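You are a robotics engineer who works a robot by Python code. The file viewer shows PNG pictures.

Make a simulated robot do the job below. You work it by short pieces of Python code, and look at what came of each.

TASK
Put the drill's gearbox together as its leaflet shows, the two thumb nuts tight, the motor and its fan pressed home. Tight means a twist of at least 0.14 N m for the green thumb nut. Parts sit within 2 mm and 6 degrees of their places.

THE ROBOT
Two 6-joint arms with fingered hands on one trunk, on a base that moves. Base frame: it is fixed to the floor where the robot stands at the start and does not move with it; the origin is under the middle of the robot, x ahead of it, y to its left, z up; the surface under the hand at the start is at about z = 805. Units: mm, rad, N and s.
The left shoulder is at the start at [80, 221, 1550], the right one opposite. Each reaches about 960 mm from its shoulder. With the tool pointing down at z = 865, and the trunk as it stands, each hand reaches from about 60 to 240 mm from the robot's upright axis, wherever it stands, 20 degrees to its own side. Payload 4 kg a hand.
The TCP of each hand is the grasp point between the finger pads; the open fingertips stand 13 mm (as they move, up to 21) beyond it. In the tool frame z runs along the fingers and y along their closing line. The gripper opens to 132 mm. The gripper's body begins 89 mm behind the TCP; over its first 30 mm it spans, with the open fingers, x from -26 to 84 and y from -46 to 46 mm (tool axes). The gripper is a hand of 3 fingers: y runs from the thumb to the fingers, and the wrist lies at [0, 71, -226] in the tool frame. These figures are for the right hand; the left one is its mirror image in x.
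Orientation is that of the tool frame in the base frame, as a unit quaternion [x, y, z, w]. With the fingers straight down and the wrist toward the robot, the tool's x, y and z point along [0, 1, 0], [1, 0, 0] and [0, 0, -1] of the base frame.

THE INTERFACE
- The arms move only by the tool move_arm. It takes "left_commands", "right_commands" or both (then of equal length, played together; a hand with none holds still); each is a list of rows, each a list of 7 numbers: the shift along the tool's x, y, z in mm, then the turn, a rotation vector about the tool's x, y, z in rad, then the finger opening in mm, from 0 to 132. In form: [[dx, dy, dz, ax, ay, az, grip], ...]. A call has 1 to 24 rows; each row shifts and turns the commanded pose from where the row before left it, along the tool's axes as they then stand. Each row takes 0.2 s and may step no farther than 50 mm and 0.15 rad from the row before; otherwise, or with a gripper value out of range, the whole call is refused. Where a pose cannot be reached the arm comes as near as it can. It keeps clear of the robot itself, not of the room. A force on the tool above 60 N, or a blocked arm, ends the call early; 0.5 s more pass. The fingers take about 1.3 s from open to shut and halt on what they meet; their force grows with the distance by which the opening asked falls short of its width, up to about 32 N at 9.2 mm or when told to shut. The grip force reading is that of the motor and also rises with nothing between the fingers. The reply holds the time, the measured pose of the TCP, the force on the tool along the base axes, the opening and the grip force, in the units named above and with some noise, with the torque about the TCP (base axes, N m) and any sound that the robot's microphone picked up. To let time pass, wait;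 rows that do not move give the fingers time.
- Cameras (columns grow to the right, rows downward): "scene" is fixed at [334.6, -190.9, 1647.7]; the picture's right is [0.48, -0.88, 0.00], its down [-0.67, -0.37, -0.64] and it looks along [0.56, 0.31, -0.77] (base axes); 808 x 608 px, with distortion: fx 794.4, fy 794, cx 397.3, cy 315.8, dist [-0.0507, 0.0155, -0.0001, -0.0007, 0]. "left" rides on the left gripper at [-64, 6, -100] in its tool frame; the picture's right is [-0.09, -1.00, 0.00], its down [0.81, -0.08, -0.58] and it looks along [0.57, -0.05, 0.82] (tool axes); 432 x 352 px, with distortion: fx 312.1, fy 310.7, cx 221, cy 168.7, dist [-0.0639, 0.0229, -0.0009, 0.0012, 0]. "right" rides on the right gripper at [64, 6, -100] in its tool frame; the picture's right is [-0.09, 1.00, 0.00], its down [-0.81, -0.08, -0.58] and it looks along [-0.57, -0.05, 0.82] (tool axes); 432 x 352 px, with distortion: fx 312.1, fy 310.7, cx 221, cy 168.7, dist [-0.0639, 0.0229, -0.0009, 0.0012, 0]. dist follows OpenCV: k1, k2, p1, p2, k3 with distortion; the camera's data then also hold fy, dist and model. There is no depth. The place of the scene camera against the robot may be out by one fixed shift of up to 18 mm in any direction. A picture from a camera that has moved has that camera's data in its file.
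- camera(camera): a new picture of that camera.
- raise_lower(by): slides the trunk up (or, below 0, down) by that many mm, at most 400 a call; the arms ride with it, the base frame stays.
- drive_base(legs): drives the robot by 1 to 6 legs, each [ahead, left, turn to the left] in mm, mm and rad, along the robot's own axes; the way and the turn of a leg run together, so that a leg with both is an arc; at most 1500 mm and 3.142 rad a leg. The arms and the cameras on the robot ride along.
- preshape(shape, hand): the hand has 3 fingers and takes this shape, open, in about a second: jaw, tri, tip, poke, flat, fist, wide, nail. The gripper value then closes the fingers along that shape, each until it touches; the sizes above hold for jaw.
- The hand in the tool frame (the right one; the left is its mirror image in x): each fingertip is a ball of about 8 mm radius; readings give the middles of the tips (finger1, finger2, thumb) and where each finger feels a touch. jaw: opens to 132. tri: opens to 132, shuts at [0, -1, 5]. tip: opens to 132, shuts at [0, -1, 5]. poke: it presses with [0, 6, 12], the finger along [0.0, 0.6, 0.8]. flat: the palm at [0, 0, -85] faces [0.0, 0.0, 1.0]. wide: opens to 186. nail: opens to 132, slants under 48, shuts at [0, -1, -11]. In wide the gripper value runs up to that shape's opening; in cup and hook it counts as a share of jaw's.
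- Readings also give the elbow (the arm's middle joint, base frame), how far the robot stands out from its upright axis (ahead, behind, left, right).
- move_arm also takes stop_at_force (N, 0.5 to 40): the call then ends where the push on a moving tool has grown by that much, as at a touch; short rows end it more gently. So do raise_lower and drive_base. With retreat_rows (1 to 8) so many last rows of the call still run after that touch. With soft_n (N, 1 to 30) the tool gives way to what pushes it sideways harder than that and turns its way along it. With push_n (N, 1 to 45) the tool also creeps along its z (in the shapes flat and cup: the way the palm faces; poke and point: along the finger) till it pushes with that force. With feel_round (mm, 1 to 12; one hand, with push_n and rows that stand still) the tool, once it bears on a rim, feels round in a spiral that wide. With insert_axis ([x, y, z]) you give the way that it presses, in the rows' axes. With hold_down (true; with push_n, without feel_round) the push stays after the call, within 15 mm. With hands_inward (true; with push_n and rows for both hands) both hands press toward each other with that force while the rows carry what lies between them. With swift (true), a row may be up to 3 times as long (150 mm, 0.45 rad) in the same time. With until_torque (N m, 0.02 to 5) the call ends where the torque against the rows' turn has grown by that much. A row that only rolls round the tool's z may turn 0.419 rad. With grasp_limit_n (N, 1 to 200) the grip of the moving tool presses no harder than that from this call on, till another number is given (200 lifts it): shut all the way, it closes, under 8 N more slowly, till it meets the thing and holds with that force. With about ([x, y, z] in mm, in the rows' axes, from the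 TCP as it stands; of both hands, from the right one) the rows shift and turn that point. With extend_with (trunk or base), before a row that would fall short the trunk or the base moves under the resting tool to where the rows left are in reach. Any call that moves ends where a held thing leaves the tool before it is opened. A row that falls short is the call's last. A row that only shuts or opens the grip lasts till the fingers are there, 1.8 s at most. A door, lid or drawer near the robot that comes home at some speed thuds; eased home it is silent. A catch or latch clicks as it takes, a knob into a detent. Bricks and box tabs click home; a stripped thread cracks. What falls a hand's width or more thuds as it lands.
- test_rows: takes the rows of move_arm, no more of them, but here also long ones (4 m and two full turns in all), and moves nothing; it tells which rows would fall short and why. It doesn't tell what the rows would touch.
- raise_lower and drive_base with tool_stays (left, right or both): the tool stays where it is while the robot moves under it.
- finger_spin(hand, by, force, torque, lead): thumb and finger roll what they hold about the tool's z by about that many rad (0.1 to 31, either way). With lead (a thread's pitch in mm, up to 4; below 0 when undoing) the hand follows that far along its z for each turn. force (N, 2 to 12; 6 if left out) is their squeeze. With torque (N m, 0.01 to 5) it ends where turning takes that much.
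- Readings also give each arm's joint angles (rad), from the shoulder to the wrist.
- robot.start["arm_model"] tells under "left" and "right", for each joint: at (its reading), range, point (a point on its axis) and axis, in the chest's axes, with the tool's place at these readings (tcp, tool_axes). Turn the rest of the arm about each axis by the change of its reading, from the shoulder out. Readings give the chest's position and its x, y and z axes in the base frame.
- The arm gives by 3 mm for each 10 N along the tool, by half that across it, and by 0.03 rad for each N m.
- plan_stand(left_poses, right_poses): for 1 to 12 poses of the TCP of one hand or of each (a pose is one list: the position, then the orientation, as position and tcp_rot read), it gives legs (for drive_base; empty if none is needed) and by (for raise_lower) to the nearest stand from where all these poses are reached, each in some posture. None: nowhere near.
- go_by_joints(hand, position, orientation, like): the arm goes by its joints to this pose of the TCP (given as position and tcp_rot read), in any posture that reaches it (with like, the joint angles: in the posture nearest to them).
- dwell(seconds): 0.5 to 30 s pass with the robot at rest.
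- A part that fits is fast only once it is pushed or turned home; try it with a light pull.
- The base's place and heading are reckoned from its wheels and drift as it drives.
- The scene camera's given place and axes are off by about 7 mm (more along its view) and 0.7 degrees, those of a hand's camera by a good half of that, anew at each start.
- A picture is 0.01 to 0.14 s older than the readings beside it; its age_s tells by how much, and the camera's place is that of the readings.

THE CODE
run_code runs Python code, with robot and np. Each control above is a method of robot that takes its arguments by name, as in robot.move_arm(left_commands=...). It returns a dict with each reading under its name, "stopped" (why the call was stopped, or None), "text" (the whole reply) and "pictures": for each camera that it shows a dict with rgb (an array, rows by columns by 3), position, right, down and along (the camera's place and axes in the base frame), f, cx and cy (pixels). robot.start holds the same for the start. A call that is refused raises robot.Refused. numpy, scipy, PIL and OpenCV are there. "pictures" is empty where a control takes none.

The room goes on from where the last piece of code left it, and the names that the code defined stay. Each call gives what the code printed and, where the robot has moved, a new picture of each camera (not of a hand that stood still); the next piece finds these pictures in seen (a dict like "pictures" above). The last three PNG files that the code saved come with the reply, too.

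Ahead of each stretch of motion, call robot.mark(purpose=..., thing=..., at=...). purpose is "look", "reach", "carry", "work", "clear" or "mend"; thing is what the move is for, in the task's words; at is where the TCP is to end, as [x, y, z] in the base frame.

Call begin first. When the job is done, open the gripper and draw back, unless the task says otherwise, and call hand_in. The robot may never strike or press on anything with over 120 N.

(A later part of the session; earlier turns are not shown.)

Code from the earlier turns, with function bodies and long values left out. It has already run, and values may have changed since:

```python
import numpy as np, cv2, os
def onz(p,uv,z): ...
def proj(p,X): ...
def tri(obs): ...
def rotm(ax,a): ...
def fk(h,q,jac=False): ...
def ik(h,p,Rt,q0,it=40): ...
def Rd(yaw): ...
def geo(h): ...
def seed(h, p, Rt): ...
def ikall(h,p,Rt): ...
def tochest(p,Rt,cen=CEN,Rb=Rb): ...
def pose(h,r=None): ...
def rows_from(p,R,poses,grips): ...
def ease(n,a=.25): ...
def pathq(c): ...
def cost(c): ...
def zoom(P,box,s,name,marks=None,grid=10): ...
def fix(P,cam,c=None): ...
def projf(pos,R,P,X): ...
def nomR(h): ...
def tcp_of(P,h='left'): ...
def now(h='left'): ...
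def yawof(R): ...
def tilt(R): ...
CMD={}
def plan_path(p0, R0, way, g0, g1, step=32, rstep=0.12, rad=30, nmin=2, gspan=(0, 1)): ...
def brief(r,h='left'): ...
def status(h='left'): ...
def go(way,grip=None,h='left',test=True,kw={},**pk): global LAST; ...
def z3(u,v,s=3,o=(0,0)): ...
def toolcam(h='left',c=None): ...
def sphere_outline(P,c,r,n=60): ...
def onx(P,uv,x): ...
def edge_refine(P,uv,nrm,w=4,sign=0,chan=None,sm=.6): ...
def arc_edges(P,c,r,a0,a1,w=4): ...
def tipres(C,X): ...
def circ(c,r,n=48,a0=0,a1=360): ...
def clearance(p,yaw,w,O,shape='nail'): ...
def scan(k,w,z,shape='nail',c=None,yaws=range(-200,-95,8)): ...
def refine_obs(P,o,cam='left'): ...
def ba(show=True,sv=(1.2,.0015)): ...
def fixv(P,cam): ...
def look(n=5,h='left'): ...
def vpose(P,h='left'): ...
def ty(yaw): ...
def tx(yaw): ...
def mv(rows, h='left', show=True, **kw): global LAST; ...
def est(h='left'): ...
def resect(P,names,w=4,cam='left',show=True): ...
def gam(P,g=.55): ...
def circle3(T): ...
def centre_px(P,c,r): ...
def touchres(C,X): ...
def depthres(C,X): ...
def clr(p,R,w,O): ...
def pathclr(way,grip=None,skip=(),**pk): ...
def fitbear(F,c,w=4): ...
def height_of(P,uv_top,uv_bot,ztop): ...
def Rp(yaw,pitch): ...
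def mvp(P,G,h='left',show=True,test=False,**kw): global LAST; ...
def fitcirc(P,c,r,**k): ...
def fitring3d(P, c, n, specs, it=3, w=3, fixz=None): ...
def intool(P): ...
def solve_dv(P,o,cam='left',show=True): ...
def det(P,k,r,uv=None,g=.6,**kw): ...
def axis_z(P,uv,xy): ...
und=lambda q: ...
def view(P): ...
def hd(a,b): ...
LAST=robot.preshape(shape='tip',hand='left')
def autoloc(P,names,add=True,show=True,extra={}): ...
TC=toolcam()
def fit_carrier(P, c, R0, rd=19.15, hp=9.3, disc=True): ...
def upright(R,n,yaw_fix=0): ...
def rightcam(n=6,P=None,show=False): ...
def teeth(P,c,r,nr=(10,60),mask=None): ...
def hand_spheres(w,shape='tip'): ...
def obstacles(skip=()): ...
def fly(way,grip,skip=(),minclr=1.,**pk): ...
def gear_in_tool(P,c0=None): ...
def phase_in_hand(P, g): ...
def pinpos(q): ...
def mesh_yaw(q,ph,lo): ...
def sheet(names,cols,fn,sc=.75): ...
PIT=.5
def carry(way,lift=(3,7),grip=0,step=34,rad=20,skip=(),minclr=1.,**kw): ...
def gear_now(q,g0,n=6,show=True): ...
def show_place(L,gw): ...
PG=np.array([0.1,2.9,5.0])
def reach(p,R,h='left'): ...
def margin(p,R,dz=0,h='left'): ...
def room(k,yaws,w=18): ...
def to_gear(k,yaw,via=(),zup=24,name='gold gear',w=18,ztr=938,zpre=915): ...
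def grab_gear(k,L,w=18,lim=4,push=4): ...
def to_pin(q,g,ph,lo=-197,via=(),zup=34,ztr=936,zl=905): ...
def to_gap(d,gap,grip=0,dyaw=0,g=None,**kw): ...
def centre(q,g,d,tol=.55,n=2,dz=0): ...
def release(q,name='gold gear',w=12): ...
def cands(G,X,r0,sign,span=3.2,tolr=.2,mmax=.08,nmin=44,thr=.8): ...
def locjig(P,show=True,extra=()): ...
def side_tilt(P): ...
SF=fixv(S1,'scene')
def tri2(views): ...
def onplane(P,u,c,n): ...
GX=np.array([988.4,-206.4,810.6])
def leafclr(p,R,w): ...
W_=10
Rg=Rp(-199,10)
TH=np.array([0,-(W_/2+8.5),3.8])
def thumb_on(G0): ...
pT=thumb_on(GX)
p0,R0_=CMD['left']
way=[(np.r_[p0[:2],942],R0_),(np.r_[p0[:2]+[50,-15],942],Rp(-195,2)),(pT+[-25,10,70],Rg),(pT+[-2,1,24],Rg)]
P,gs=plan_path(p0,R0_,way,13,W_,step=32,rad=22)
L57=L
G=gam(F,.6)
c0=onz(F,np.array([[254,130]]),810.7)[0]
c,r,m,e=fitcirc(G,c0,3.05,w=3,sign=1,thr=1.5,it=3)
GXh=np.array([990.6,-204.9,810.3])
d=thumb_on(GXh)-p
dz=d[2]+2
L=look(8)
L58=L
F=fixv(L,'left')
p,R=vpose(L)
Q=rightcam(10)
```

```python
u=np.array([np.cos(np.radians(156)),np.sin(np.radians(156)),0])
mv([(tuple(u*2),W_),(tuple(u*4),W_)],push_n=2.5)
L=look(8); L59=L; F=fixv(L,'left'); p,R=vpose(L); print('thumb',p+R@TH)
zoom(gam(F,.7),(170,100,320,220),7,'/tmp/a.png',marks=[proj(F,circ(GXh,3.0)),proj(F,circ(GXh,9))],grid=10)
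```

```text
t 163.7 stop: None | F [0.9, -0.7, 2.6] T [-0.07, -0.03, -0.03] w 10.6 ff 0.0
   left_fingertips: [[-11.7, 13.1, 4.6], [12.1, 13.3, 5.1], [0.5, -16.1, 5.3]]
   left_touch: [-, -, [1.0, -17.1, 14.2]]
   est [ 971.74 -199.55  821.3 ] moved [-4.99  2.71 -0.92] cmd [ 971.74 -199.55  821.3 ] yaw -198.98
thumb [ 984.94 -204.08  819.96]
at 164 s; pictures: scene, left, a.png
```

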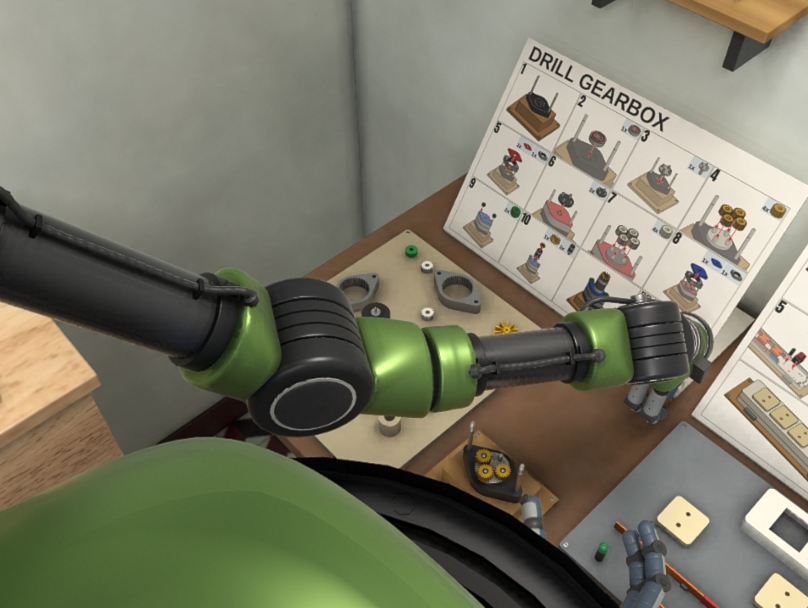

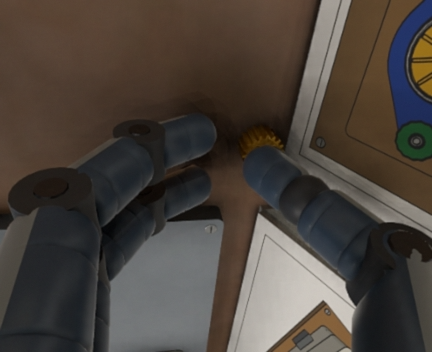

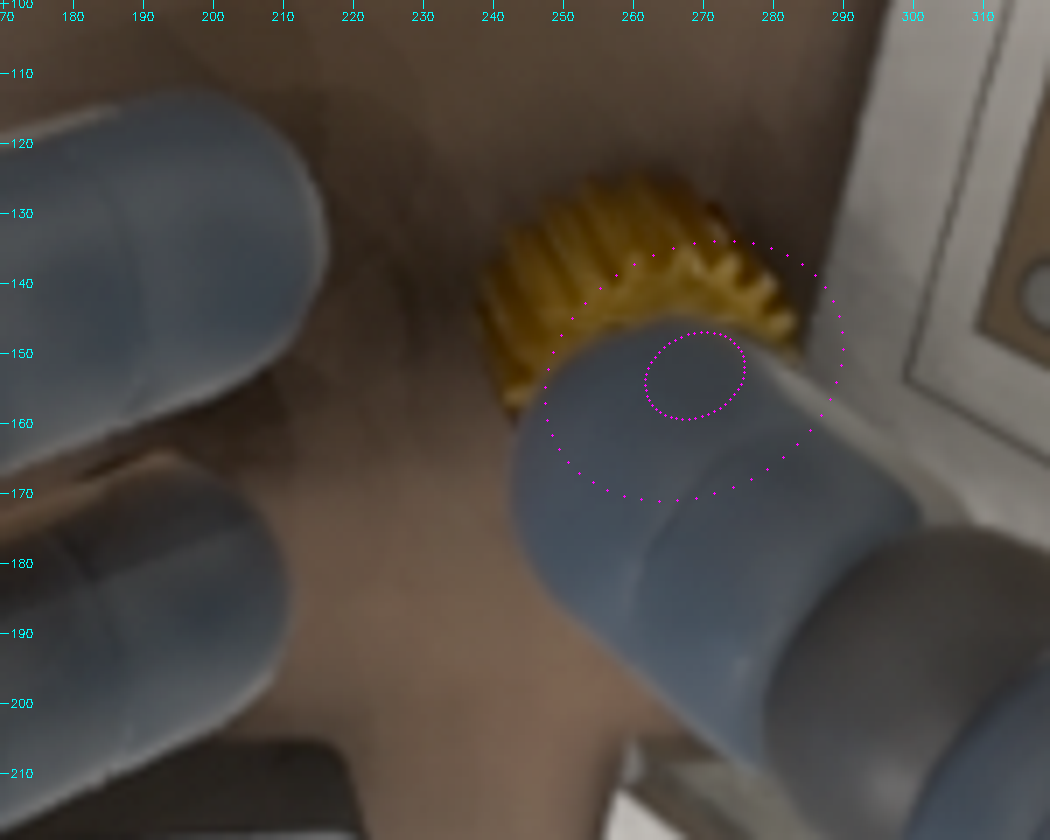

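```python
def goldc(P):
    a=P['rgb'].astype(float); m=(a[...,0]-a[...,2]>35)&(a[...,2]<.35*a[...,0]); m[:100]=0; m[200:]=0; m[:,:200]=0; m[:,300:]=0
    v,u_=np.nonzero(m); return len(u_),np.round([u_.mean(),v.mean()],1) if len(u_) else None
print(goldc(L58),goldc(L59))
mv([(tuple(u*3),W_),(tuple(u*5),W_)],push_n=2.5)
L=look(4); gc=goldc(L); print(gc)
if gc[0]>200 and gc[1][0]<goldc(L59)[1][0]+5:
    mv([(tuple(u*s),W_) for s in (4,7,8,7,4)],push_n=2.5)
    L=look(4); print(goldc(L))
L60=L; F=fixv(L,'left'); p,R=vpose(L); print('thumb',p+R@TH)
zoom(gam(F,.7),(170,100,320,220),7,'/tmp/a.png',grid=10)
```

```text
(715, array([250. , 141.1])) (625, array([258.5, 140.2]))
t 165.0 stop: None | F [0.0, -0.6, 2.7] T [-0.04, -0.04, -0.01] w 9.9 ff 0.1
   left_fingertips: [[-11.7, 13.1, 4.6], [12.1, 13.3, 5.1], [0.3, -14.0, 4.0]]
   left_touch: [-, -, [1.0, -14.5, 15.0]]
   est [ 964.5  -196.46  821.96] moved [-7.23  3.09  0.66] cmd [ 964.57 -196.47  821.97] yaw -198.98
(619, array([268. , 139.6]))
thumb [ 977.71 -201.    820.63]
at 166 s; pictures: scene, left, a.png
```

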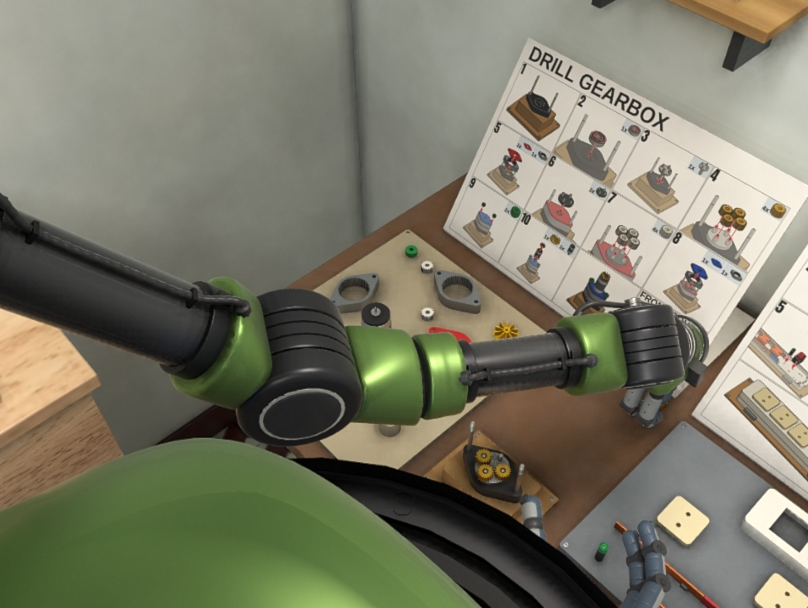

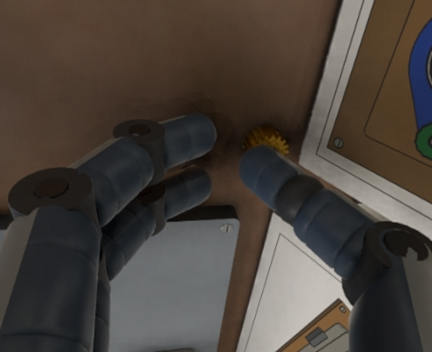

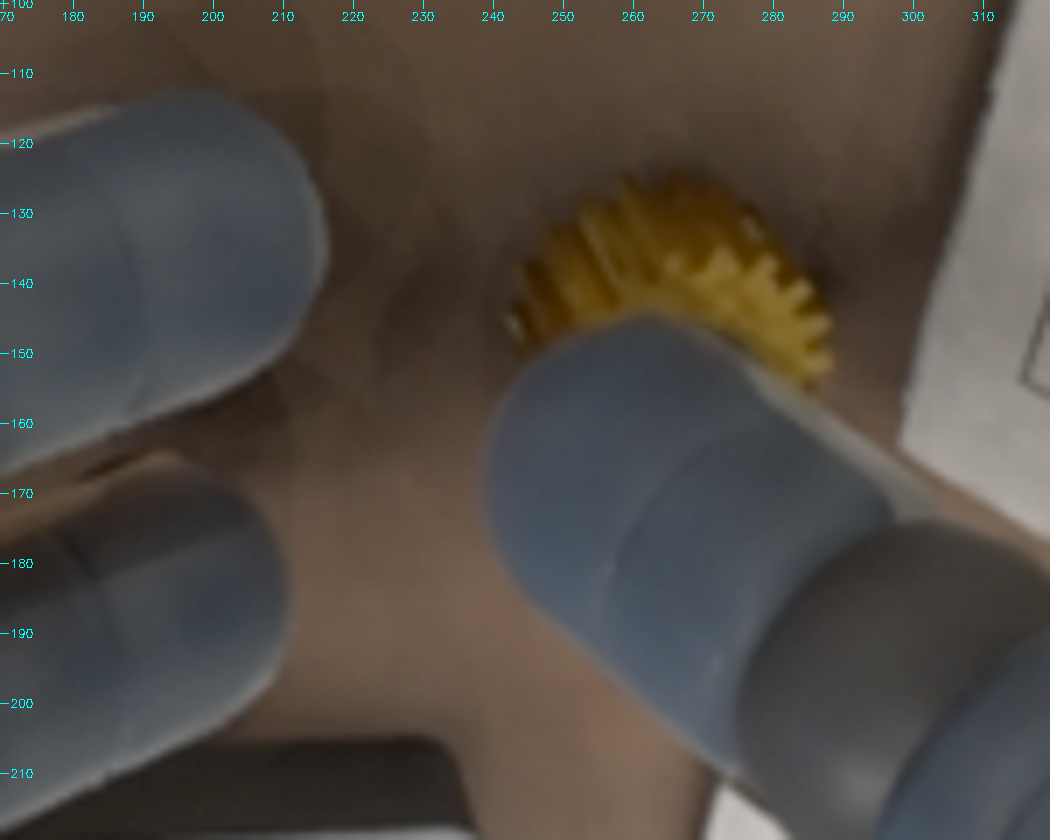

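```python
def silfit(F,c0,occl):
    a=F['rgb'].astype(float); m=((a[...,0]-a[...,2])/(a[...,0]+a[...,2]+8)>.45).astype(np.float32)
    best=None
    for dx in np.arange(-6,6.1,.25):
        for dy in np.arange(-3,3.1,.25):
            c=c0+[dx,dy,0]; uv=np.vstack([proj(F,circ(c,8.8)),proj(F,circ(c-[0,0,9.3],8.8))]); h=cv2.convexHull(np.round(uv*16).astype(np.int32))
            t=np.zeros((352,432),np.uint8); cv2.fillConvexPoly(t,h,255,cv2.LINE_AA,4)
            e=(np.abs(t/255-m)*~occl)[100:200,200:310].sum()
            if best is None or e<best[0]: best=(e,c)
    return best
def thumbmask(P):
    a=cv2.GaussianBlur(P['rgb'].astype(np.float32),(0,0),.7); return cv2.dilate((a[...,2]>a[...,0]*.92).astype(np.uint8),np.ones((5,5),np.uint8))>0
for P in (L58,L60):
    F=fixv(P,'left'); p,R=vpose(P); e,c=silfit(F,np.r_[(p+R@TH)[:2]+[2,-1],810.3],thumbmask(P)); print(e,c,'thumb',p+R@TH)
    if P is L58: c58=c
c60=c; print('moved',c60-c58)
zoom(gam(F,.7),(200,100,320,200),8,'/tmp/a.png',marks=[proj(F,circ(c,8.8)),proj(F,circ(c-[0,0,9.3],8.8))],grid=10)
# leaflet foot in this view
print(onz(F,np.array([[298.5,163],[311,110]]),803))
```

```text
87.31372549019608 [ 990.43 -206.55  810.3 ] thumb [ 989.93 -206.8   820.87]
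120.7843137254902 [ 983.21 -203.    810.3 ] thumb [ 977.71 -201.    820.63]
moved [-7.22  3.55  0.  ]
[[ 997.91 -218.02  803.  ]
 [1005.39 -192.51  803.  ]]
at 166 s; pictures: a.png
```

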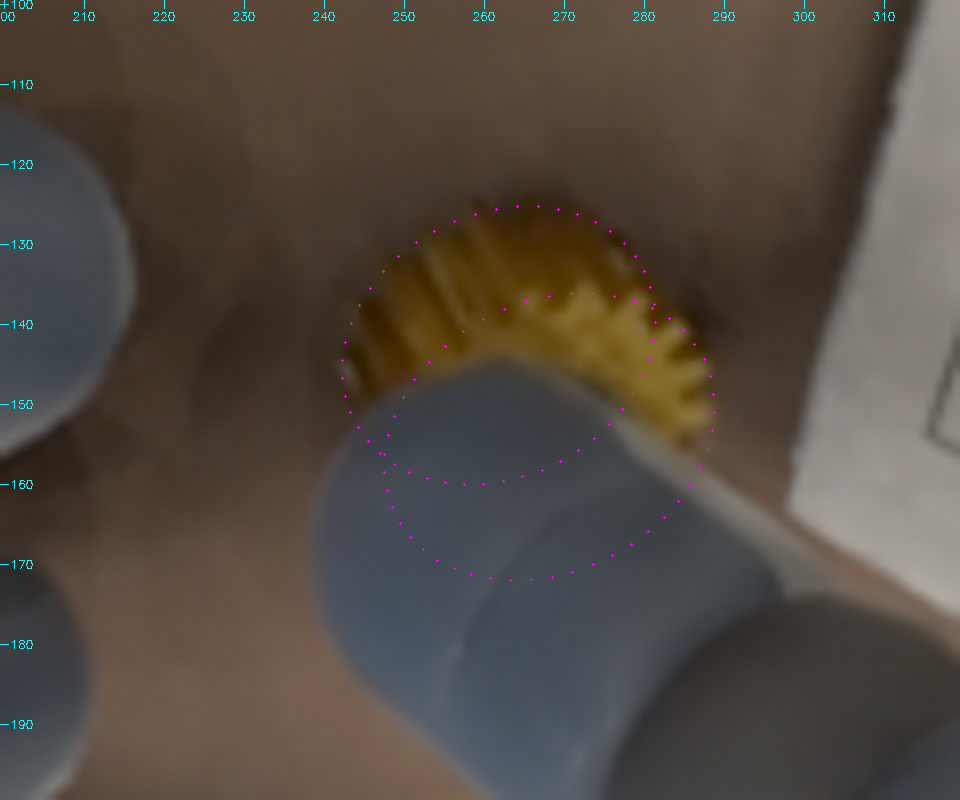

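```python
p,R=vpose(L60); tgt=c60+11.5*np.array([.946,-.324,0]); d=tgt-(p+R@TH); print(d)
mv([((0,0,3),W_),((d[0]*.4,d[1]*.4,.5),W_),((d[0]*.45,d[1]*.45,0),W_),((d[0]*.15,d[1]*.15,-2),W_),((0,0,-1.5),W_)])
mv([((0,0,-.5),W_),((0,0,0),W_),((0,0,0),W_)],push_n=2)
L=look(6); L61=L; F=fixv(L,'left'); p,R=vpose(L); print('thumb',p+R@TH,'target',tgt)
zoom(gam(F,.7),(170,100,320,220),7,'/tmp/a.png',marks=[proj(F,circ(c60,3.05))],grid=10)
```

```text
[ 16.38  -5.73 -10.33]
t 167.1 stop: None | F [0.3, 0.2, -0.5] T [0.0, 0.0, 0.04] w 10.7 ff 0.1
   left_fingertips: [[-11.7, 13.1, 4.6], [12.1, 13.3, 5.1], [0.3, -14.0, 4.0]]
   est [ 980.33 -202.01  819.14] moved [15.83 -5.55 -2.83] cmd [ 980.94 -202.2   821.97] yaw -199.16
t 168.5 stop: None | F [-0.5, 0.7, 1.7] T [0.01, 0.02, 0.02] w 10.7 ff 0.0
   left_mean force: [-0.15, -0.1, 0.65]
   left_fingertips: [[-11.7, 13.1, 4.6], [12.1, 13.3, 5.1], [0.3, -14.0, 4.0]]
   left_touch: [-, -, [-0.4, -16.8, 8.5]]
   est [ 980.47 -201.38  815.82] moved [ 0.14  0.63 -3.32] cmd [ 980.47 -201.38  815.82] yaw -199.05
thumb [ 993.66 -205.92  814.43] target [ 994.09 -206.72  810.3 ]
at 168 s; pictures: scene, left, a.png
```

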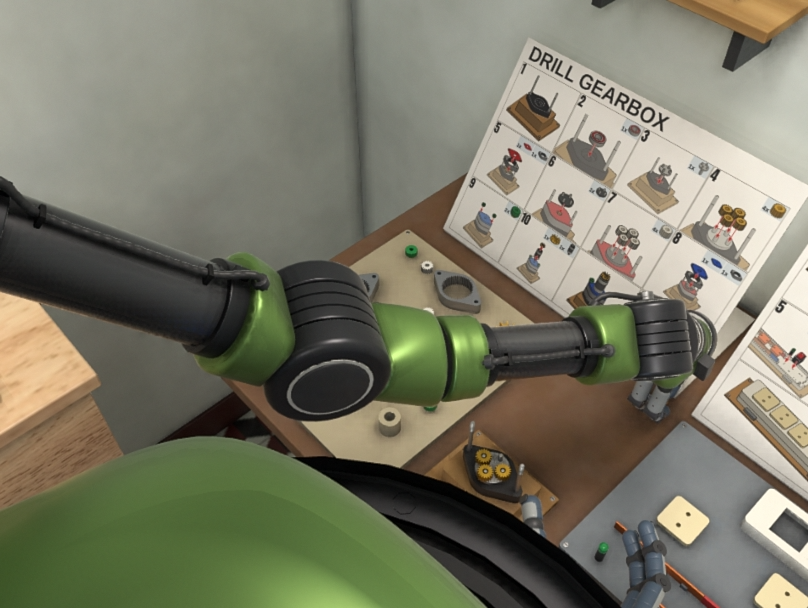

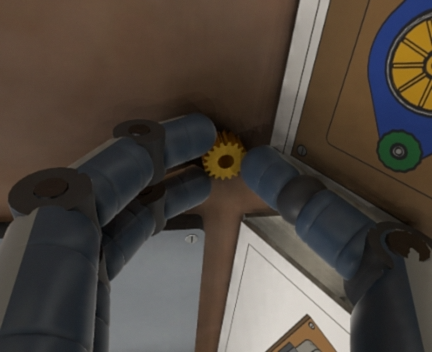

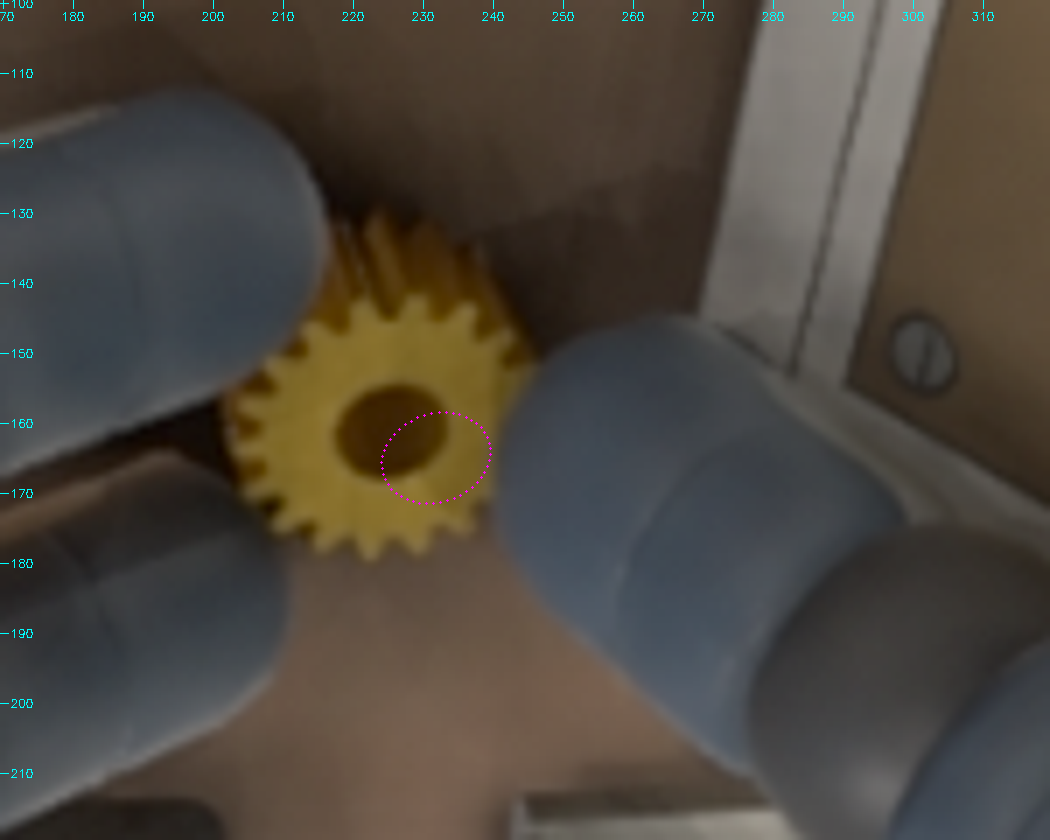

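```python
p0,R0_=CMD['left']; s=np.cumsum([2,5,7,8,7,5,2]); pit=[10,9.5,8,5.5,3,1.2,PIT]
P=[(p0+u*a+[0,0,min(a*.1,.6)],Rp(-199,b)) for a,b in zip(s,pit)]
print([leafclr(p,R,10)[0] for p,R in P])
mvp(P,W_,test=True)
L=look(6); L62=L; print(gear_in_tool(L,np.array([0,1.,7])))
zoom(gam(intool(L),.7),(170,100,320,220),7,'/tmp/a.png',grid=10)
```

```text
[1.7, 6.1, 12.1, 18.8, 22.5, 24.8, 25.8]
t 170.4 stop: None | F [1.1, 0.5, 0.6] T [-0.03, 0.02, -0.02] w 10.7 ff 0.1
   left_fingertips: [[-11.7, 13.1, 4.6], [12.1, 13.3, 5.1], [0.3, -14.0, 4.0]]
   est [ 947.79 -187.69  817.18] moved [-32.68  13.69   1.36] cmd [ 947.58 -186.74  816.42] yaw -199.00 tilt [0.48 0.11]
(array([1.39, 1.27, 7.  ]), np.float64(3.1393908616365622), 0.004101692305097382, 48)
at 170 s; pictures: scene, left, a.png
```

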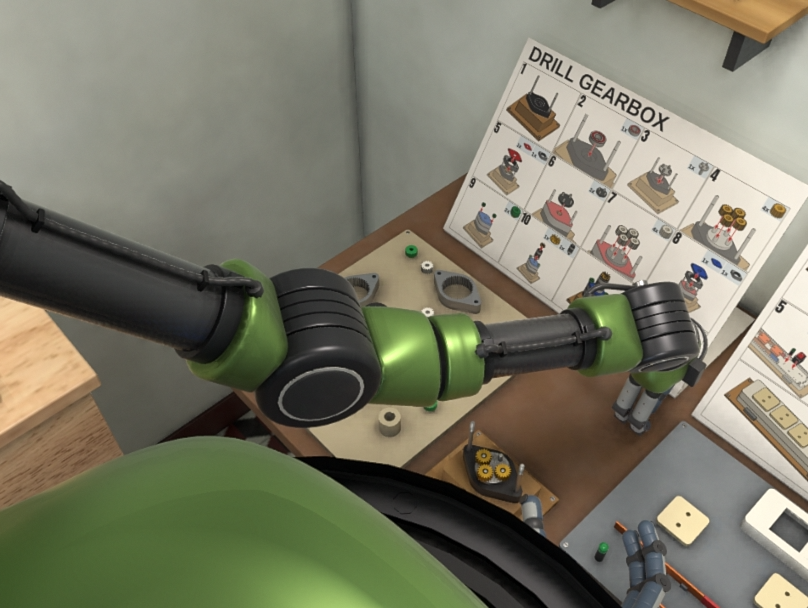

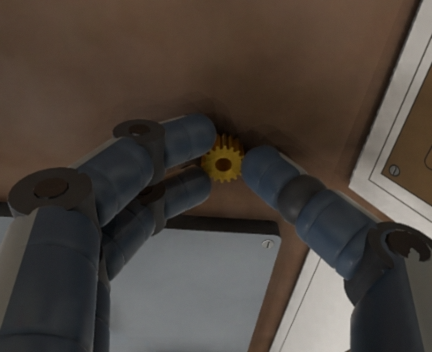

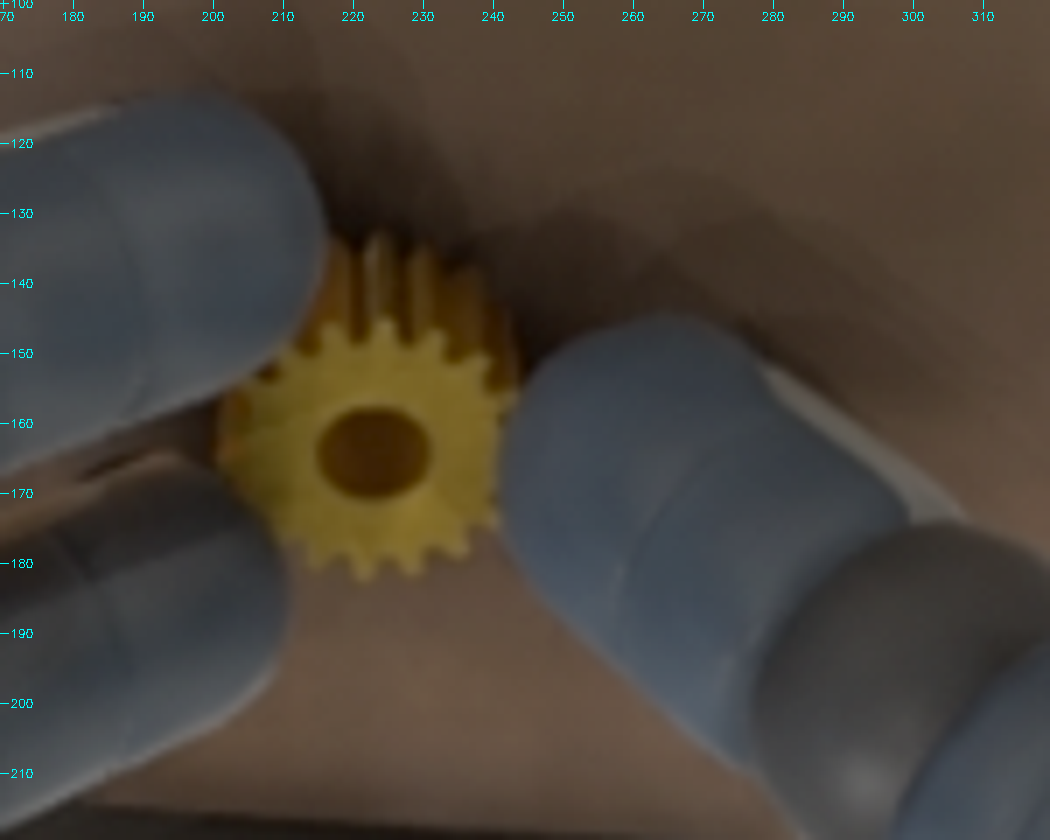

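```python
robot.mark(purpose='reach',thing='gold gear',at=[float(x) for x in CMD['left'][0]-[0,0,2]])
mv([((0,0,-1),W_),((0,0,0),W_),((0,0,0),W_)],push_n=4)
mv([((0,0,0),0),((0,0,0),0)],push_n=4,grasp_limit_n=4)
mv([((0,0,0),0),((0,0,0),0)],push_n=7,grasp_limit_n=2.5)
A=look(5); LA5=A; g=gear_in_tool(A,PG)[0]; ph,alls=phase_in_hand(A,g); print(g,ph,alls)
print(mesh_yaw('E',ph,-208))
zoom(gam(intool(A),.7),(170,100,320,220),7,'/tmp/a.png',grid=10)
```

```text
t 171.3 stop: None | F [-1.0, -0.3, 5.2] T [0.05, -0.03, 0.0] w 10.8 ff 0.1
   left_mean force: [0.05, 0.14, 2.05]
   left_fingertips: [[-11.7, 13.1, 4.6], [12.1, 13.3, 5.1], [0.3, -14.0, 4.0]]
   left_touch: [[-10.3, 12.2, 14.4], -, [1.8, -14.8, 13.9]]
   est [ 948.45 -186.57  814.54] moved [ 0.66  1.12 -2.64] cmd [ 948.45 -186.57  814.54] yaw -199.17
t 172.3 stop: None | F [-0.3, 0.0, 3.9] T [0.01, 0.05, -0.01] w 5.4 ff 4.1
   left_mean force: [0.08, 0.38, 4.8]
   left_fingertips: [[-12.6, 8.7, 5.4], [12.1, 13.3, 5.1], [0.6, -10.0, 4.1]]
   left_touch: [[-5.2, 6.1, 4.2], [9.9, 8.3, 9.5], [1.4, -5.1, 5.1]]
   est [ 949.11 -187.52  814.93] moved [ 0.66 -0.95  0.39] cmd [ 949.11 -187.52  814.93] yaw -198.96
t 173.0 stop: None | F [-1.4, 1.2, 7.1] T [-0.02, 0.1, 0.0] w 5.3 ff 2.8
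   left_mean force: [-0.81, 0.43, 5.55]
   left_fingertips: [[-12.6, 8.7, 5.4], [12.1, 13.3, 5.1], [0.7, -12.5, 3.8]]
   left_touch: [[-4.5, 6.0, 5.7], [9.6, 9.8, 10.3], [1.3, -5.8, 6.9]]
   est [ 949.08 -187.5   814.78] moved [-0.03  0.02 -0.14] cmd [ 949.08 -187.5   814.78] yaw -198.99
[1.9  2.93 5.  ] -6.21833800588584 [np.float64(-6.2), np.float64(-6.6), np.float64(-6.3), np.float64(-5.8)]
-197.61597521278895
at 173 s; pictures: scene, left, a.png
```

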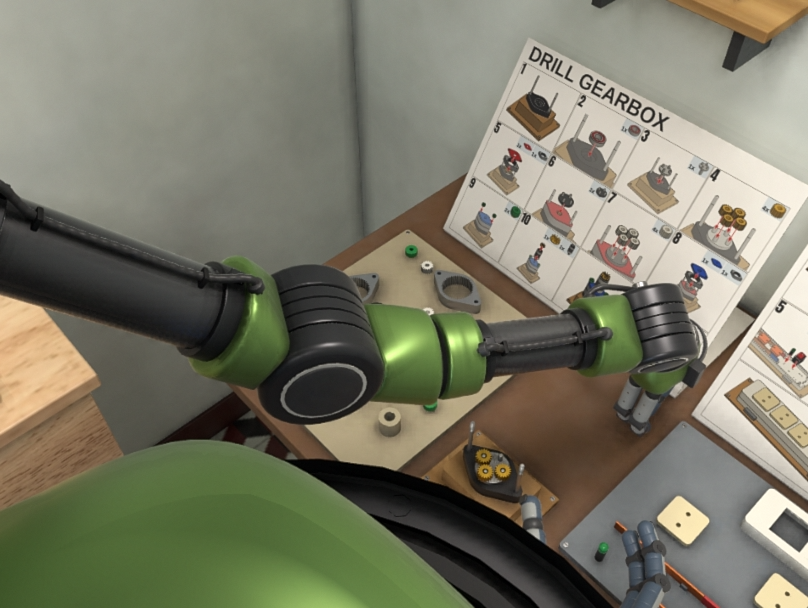

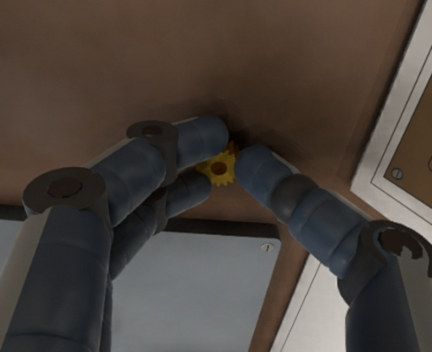

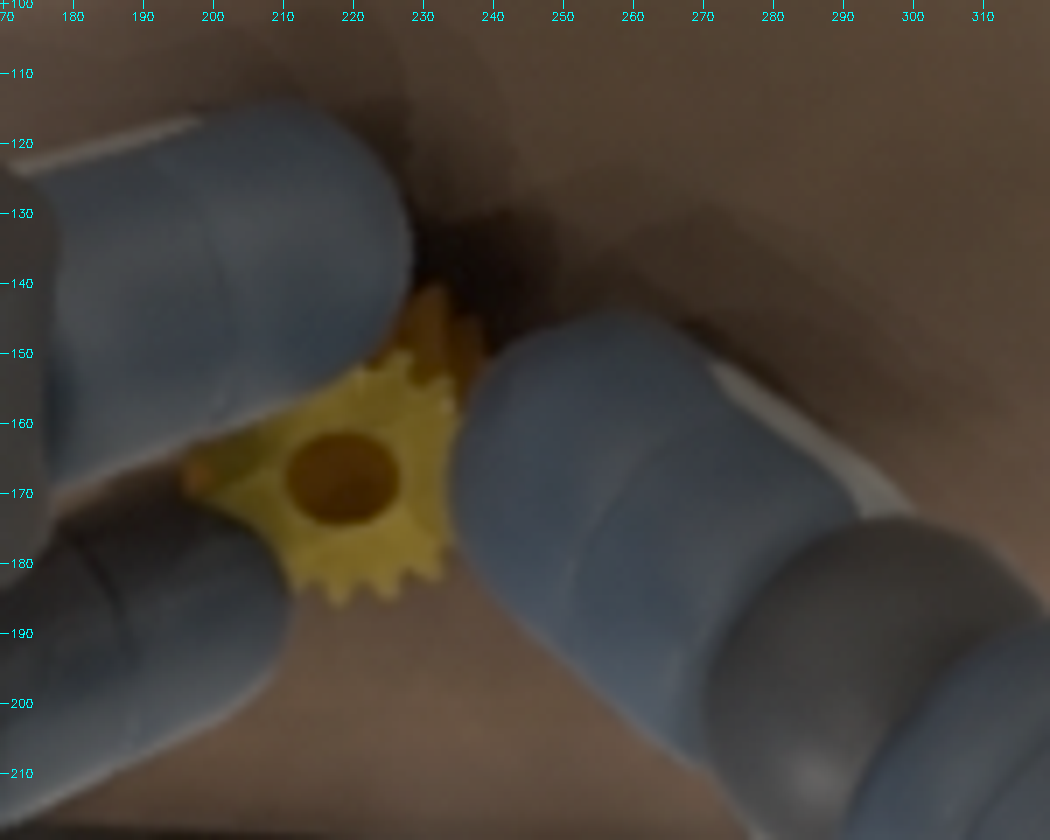

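```python
def gear_now(q,g0,n=6,xc=None):
    L=look(n); o=locjig(L); g1_=gear_in_tool(L,g0); gg=g1_[0]; xc=g0[0] if xc is None else xc
    cam=TC['position']; t=(xc-cam[0])/(gg[0]-cam[0]); gg2=cam+(gg-cam)*(1+(t-1)*.5)
    p,R=vpose(L); gw=p+R@gg2; d=pinpos(q)-gw
    print('in tool',gg,np.round(g1_[1:],2),'used',gg2,'| d',d,'gap %.2f'%(-d[2]-9.3),'tilt',side_tilt(L))
    return L,gw,d
g=gear_in_tool(LA5,np.array([1.9,2.9,5.3]))[0]
yaw=mesh_yaw('E',ph,-208); R=Rp(yaw,PIT); pT=pinpos('E')-R@g; p0,R0_=CMD['left']
way=[(np.r_[p0[:2]+[-5,2],875],R0_),(np.r_[pT[:2]+[45,-15],918],R),(pT+[0,0,46],R),(pT+[0,0,32],R)]
robot.mark(purpose='carry',thing='gold gear',at=[float(x) for x in pT+[0,0,9]])
carry(way,step=34,minclr=5)
L,gw,d=gear_now('E',g); L63=L; show_place(L,gw)
```

```text
rows 12 min clr (10.4, 'stud')
t 176.0 stop: None | F [0.7, -0.2, 0.7] T [0.01, -0.04, 0.02] w 5.5 ff 2.5
   left_fingertips: [[-12.6, 8.7, 5.4], [11.8, 12.3, 6.2], [0.7, -12.5, 3.8]]
   left_touch: [[-4.7, 5.5, 5.3], [7.3, 6.9, 5.8], [1.1, -5.3, 5.7]]
   est [780.34 -63.58 901.48] moved [-168.74  123.93   86.69] cmd [781.67 -63.62 903.83] yaw -197.53 tilt [ 0.64 -0.18]
loc ['sLt', 'pinN'] dv-prior [-0.04  1.24 -0.15] [-0.03 -0.03  0.02] res 0.68 tcp [780.29 -62.33 901.33]
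in tool [1.75 2.6  5.3 ] [ 3.04  0.04 48.  ] used [1.92 2.59 5.55] | d [  0.97  -1.33 -29.25] gap 19.95 tilt (-3.0, 0.2)
at 176 s; pictures: scene, left, a.png, b.png
```

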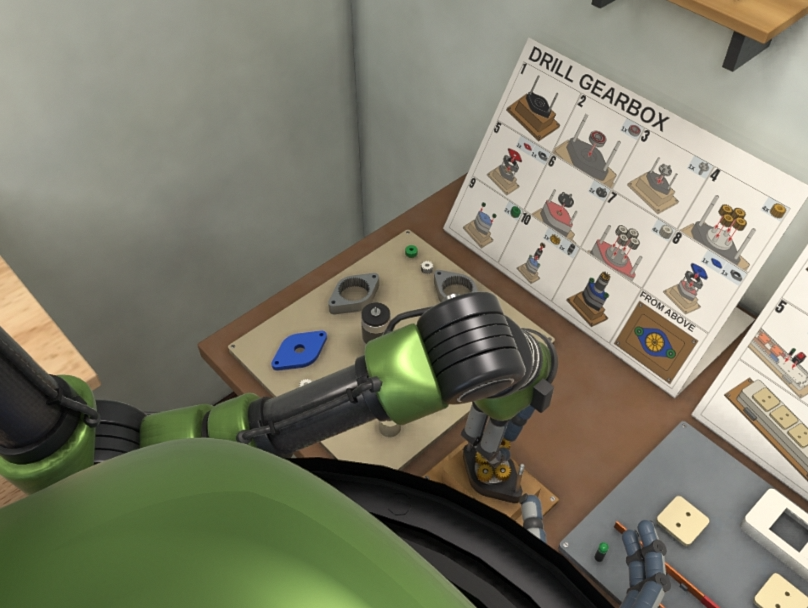

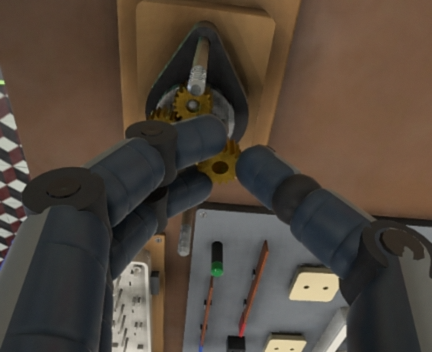

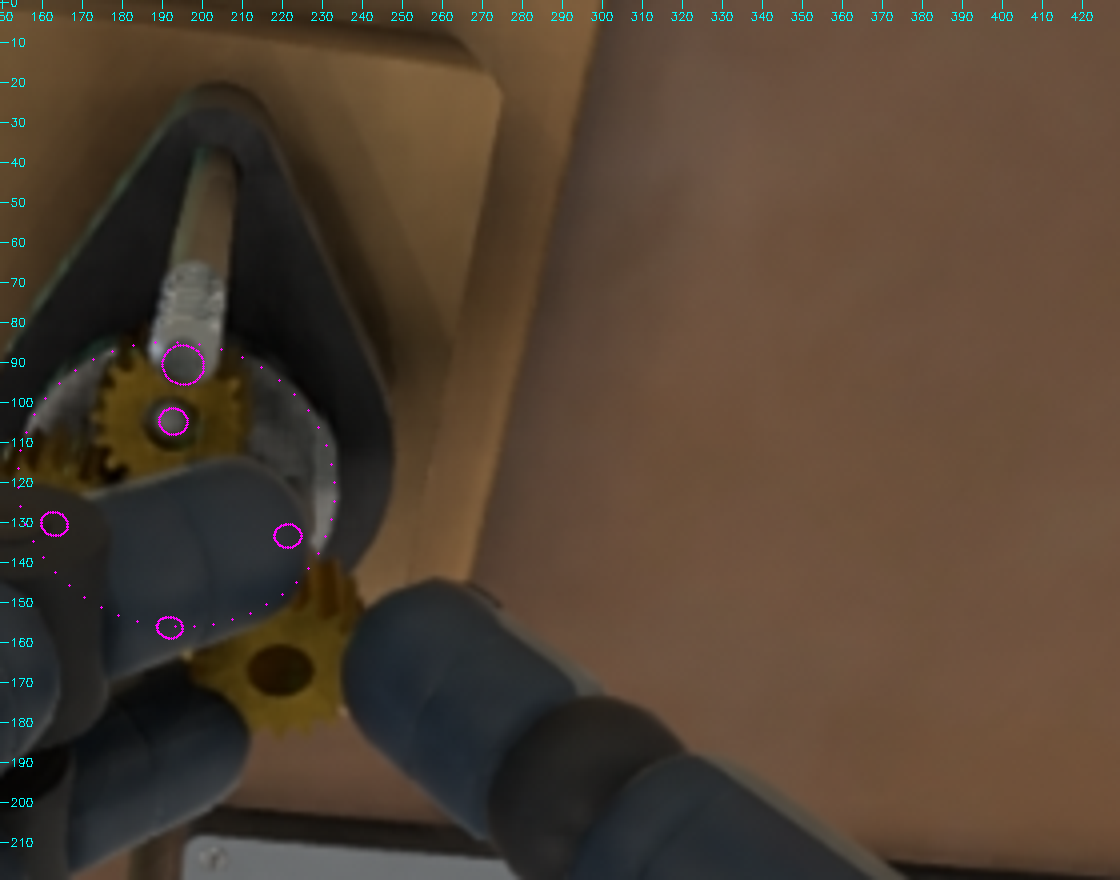

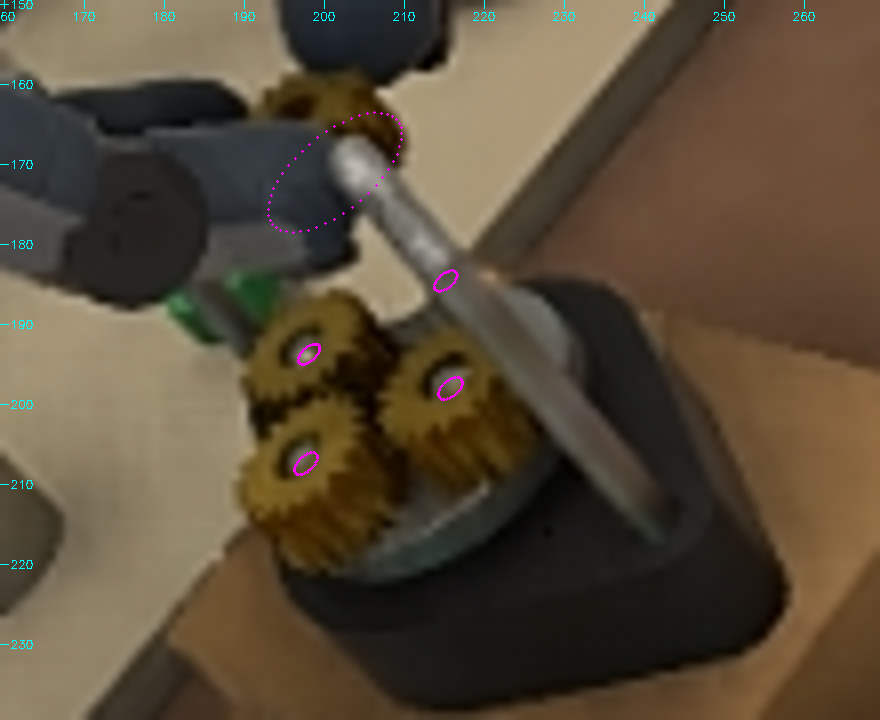

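```python
to_gap(d+[-.3,0,0],2.0)
L,gw,d=gear_now('E',g); L64=L; show_place(L,gw)
```

```text
t 177.2 stop: None | F [-0.5, 0.9, 0.9] T [-0.03, 0.01, -0.01] w 5.5 ff 2.4
   left_fingertips: [[-12.6, 8.7, 5.4], [11.9, 11.7, 5.1], [0.7, -12.5, 3.8]]
   left_touch: [[-5.2, 6.3, 4.6], [9.7, 8.8, 9.1], [0.6, -5.1, 6.2]]
   est [781.81 -64.66 883.95] moved [  1.47  -1.09 -17.53] cmd [782.34 -64.95 885.88] yaw -197.58
loc ['sLt'] dv-prior [-0.66  0.24  0.03] [ 0.    0.01 -0.  ] res 0.02 tcp [781.15 -64.42 883.97]
in tool [1.7  2.42 5.3 ] [ 3.06  0.05 48.  ] used [1.89 2.4  5.59] | d [ -0.07   0.77 -11.86] gap 2.56 tilt (7.2, 0.08)
at 177 s; pictures: scene, left, a.png, b.png
```

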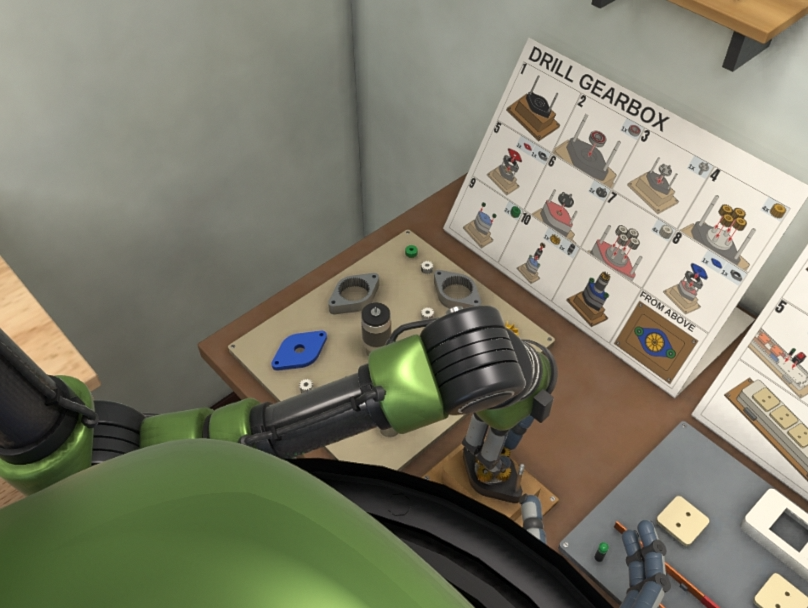

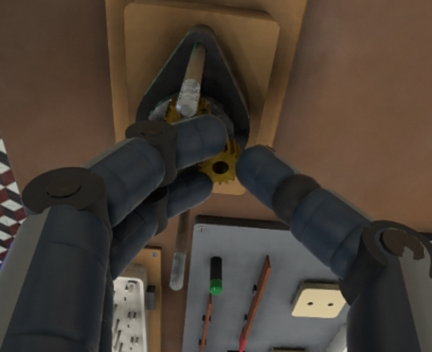

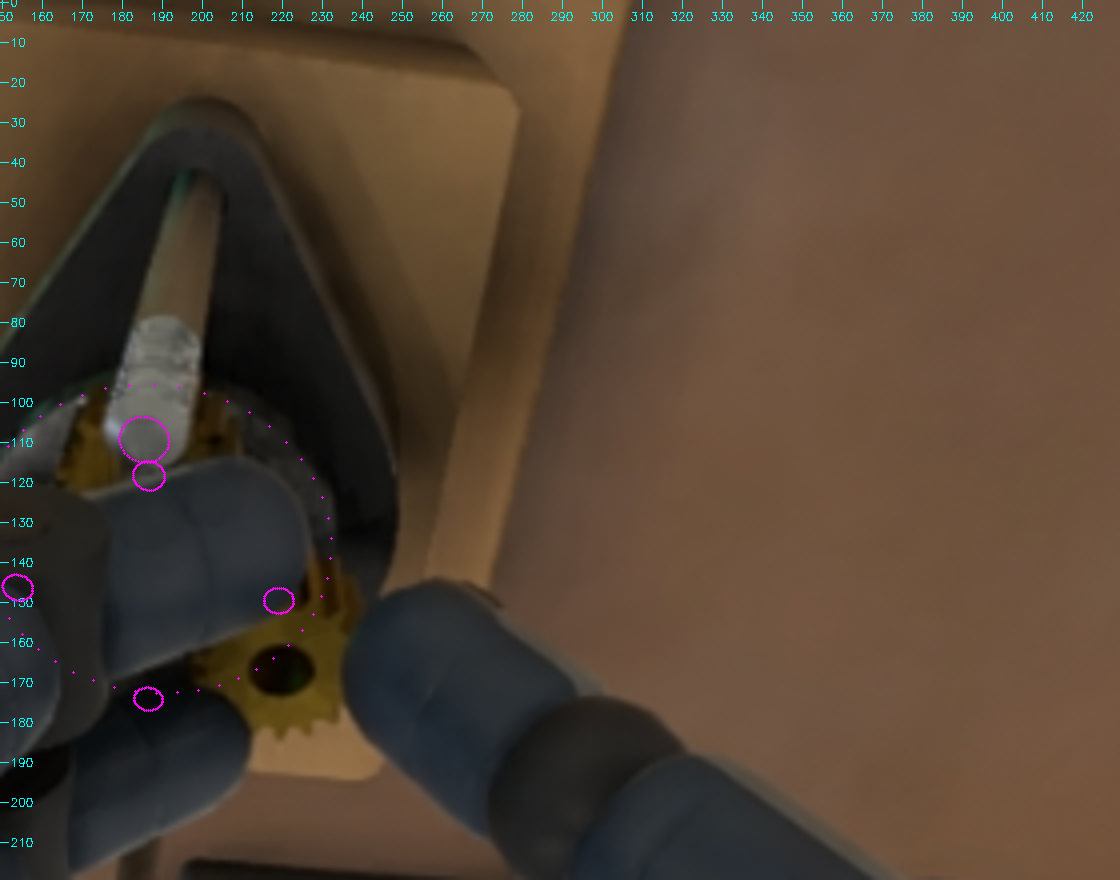

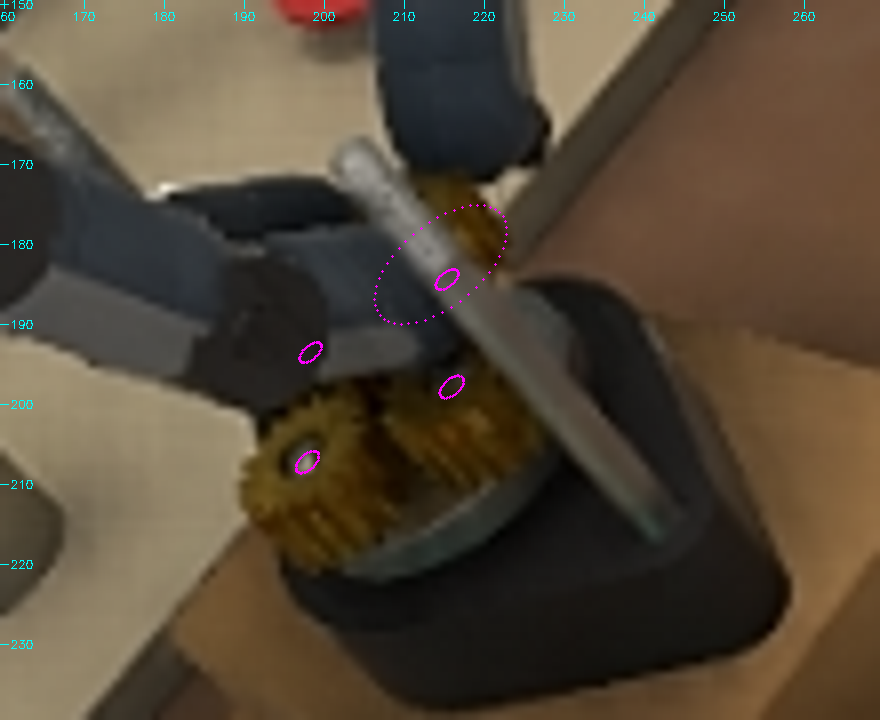

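```python
mv([((0,.65,.4),0),((0,0,0),0)])
L,gw,d=gear_now('E',g); L65=L
if np.hypot(d[0],d[1]-.15)<.7: L66=release('E',w=13)
else: show_place(L,gw)
```

```text
t 177.6 stop: None | F [-0.6, -0.8, 1.3] T [-0.03, 0.07, 0.03] w 5.5 ff 3.2
   left_fingertips: [[-12.6, 8.7, 5.4], [11.9, 11.7, 5.1], [0.7, -12.5, 3.8]]
   left_touch: [[-5.5, 5.8, 4.5], [10.1, 8.4, 8.4], [1.5, -5.2, 6.2]]
   est [781.77 -63.49 884.05] moved [-0.04  1.18  0.1 ] cmd [782.34 -64.3  886.28] yaw -197.63
loc ['sLt'] dv-prior [-0.83  0.34  0.01] [ 0.    0.01 -0.  ] res 0.03 tcp [780.94 -63.15 884.05]
in tool [1.66 2.24 5.3 ] [ 3.08  0.04 48.  ] used [1.87 2.22 5.62] | d [ -0.02  -0.47 -11.92] gap 2.62 tilt (8.7, 0.09)
t 179.0 stop: None | F [-0.5, 0.3, 0.0] T [0.01, 0.03, -0.01] w 13.6 ff 0.1
   left_mean force: [0.33, -0.02, 1.29]
   left_fingertips: [[-12.0, 12.5, 5.2], [12.0, 15.2, 5.6], [0.6, -15.3, 3.7]]
   est [782.39 -62.95 883.02] moved [ 0.62  0.54 -1.03] cmd [782.34 -64.3  886.28] yaw -197.63
loc ['sLt', 'pinE'] dv-prior [-1.85  0.04  0.36] [ 0.02 -0.02  0.03] res 0.41 tcp [780.53 -62.9  883.38]
at 179 s; pictures: scene, left, a.png, b.png
```

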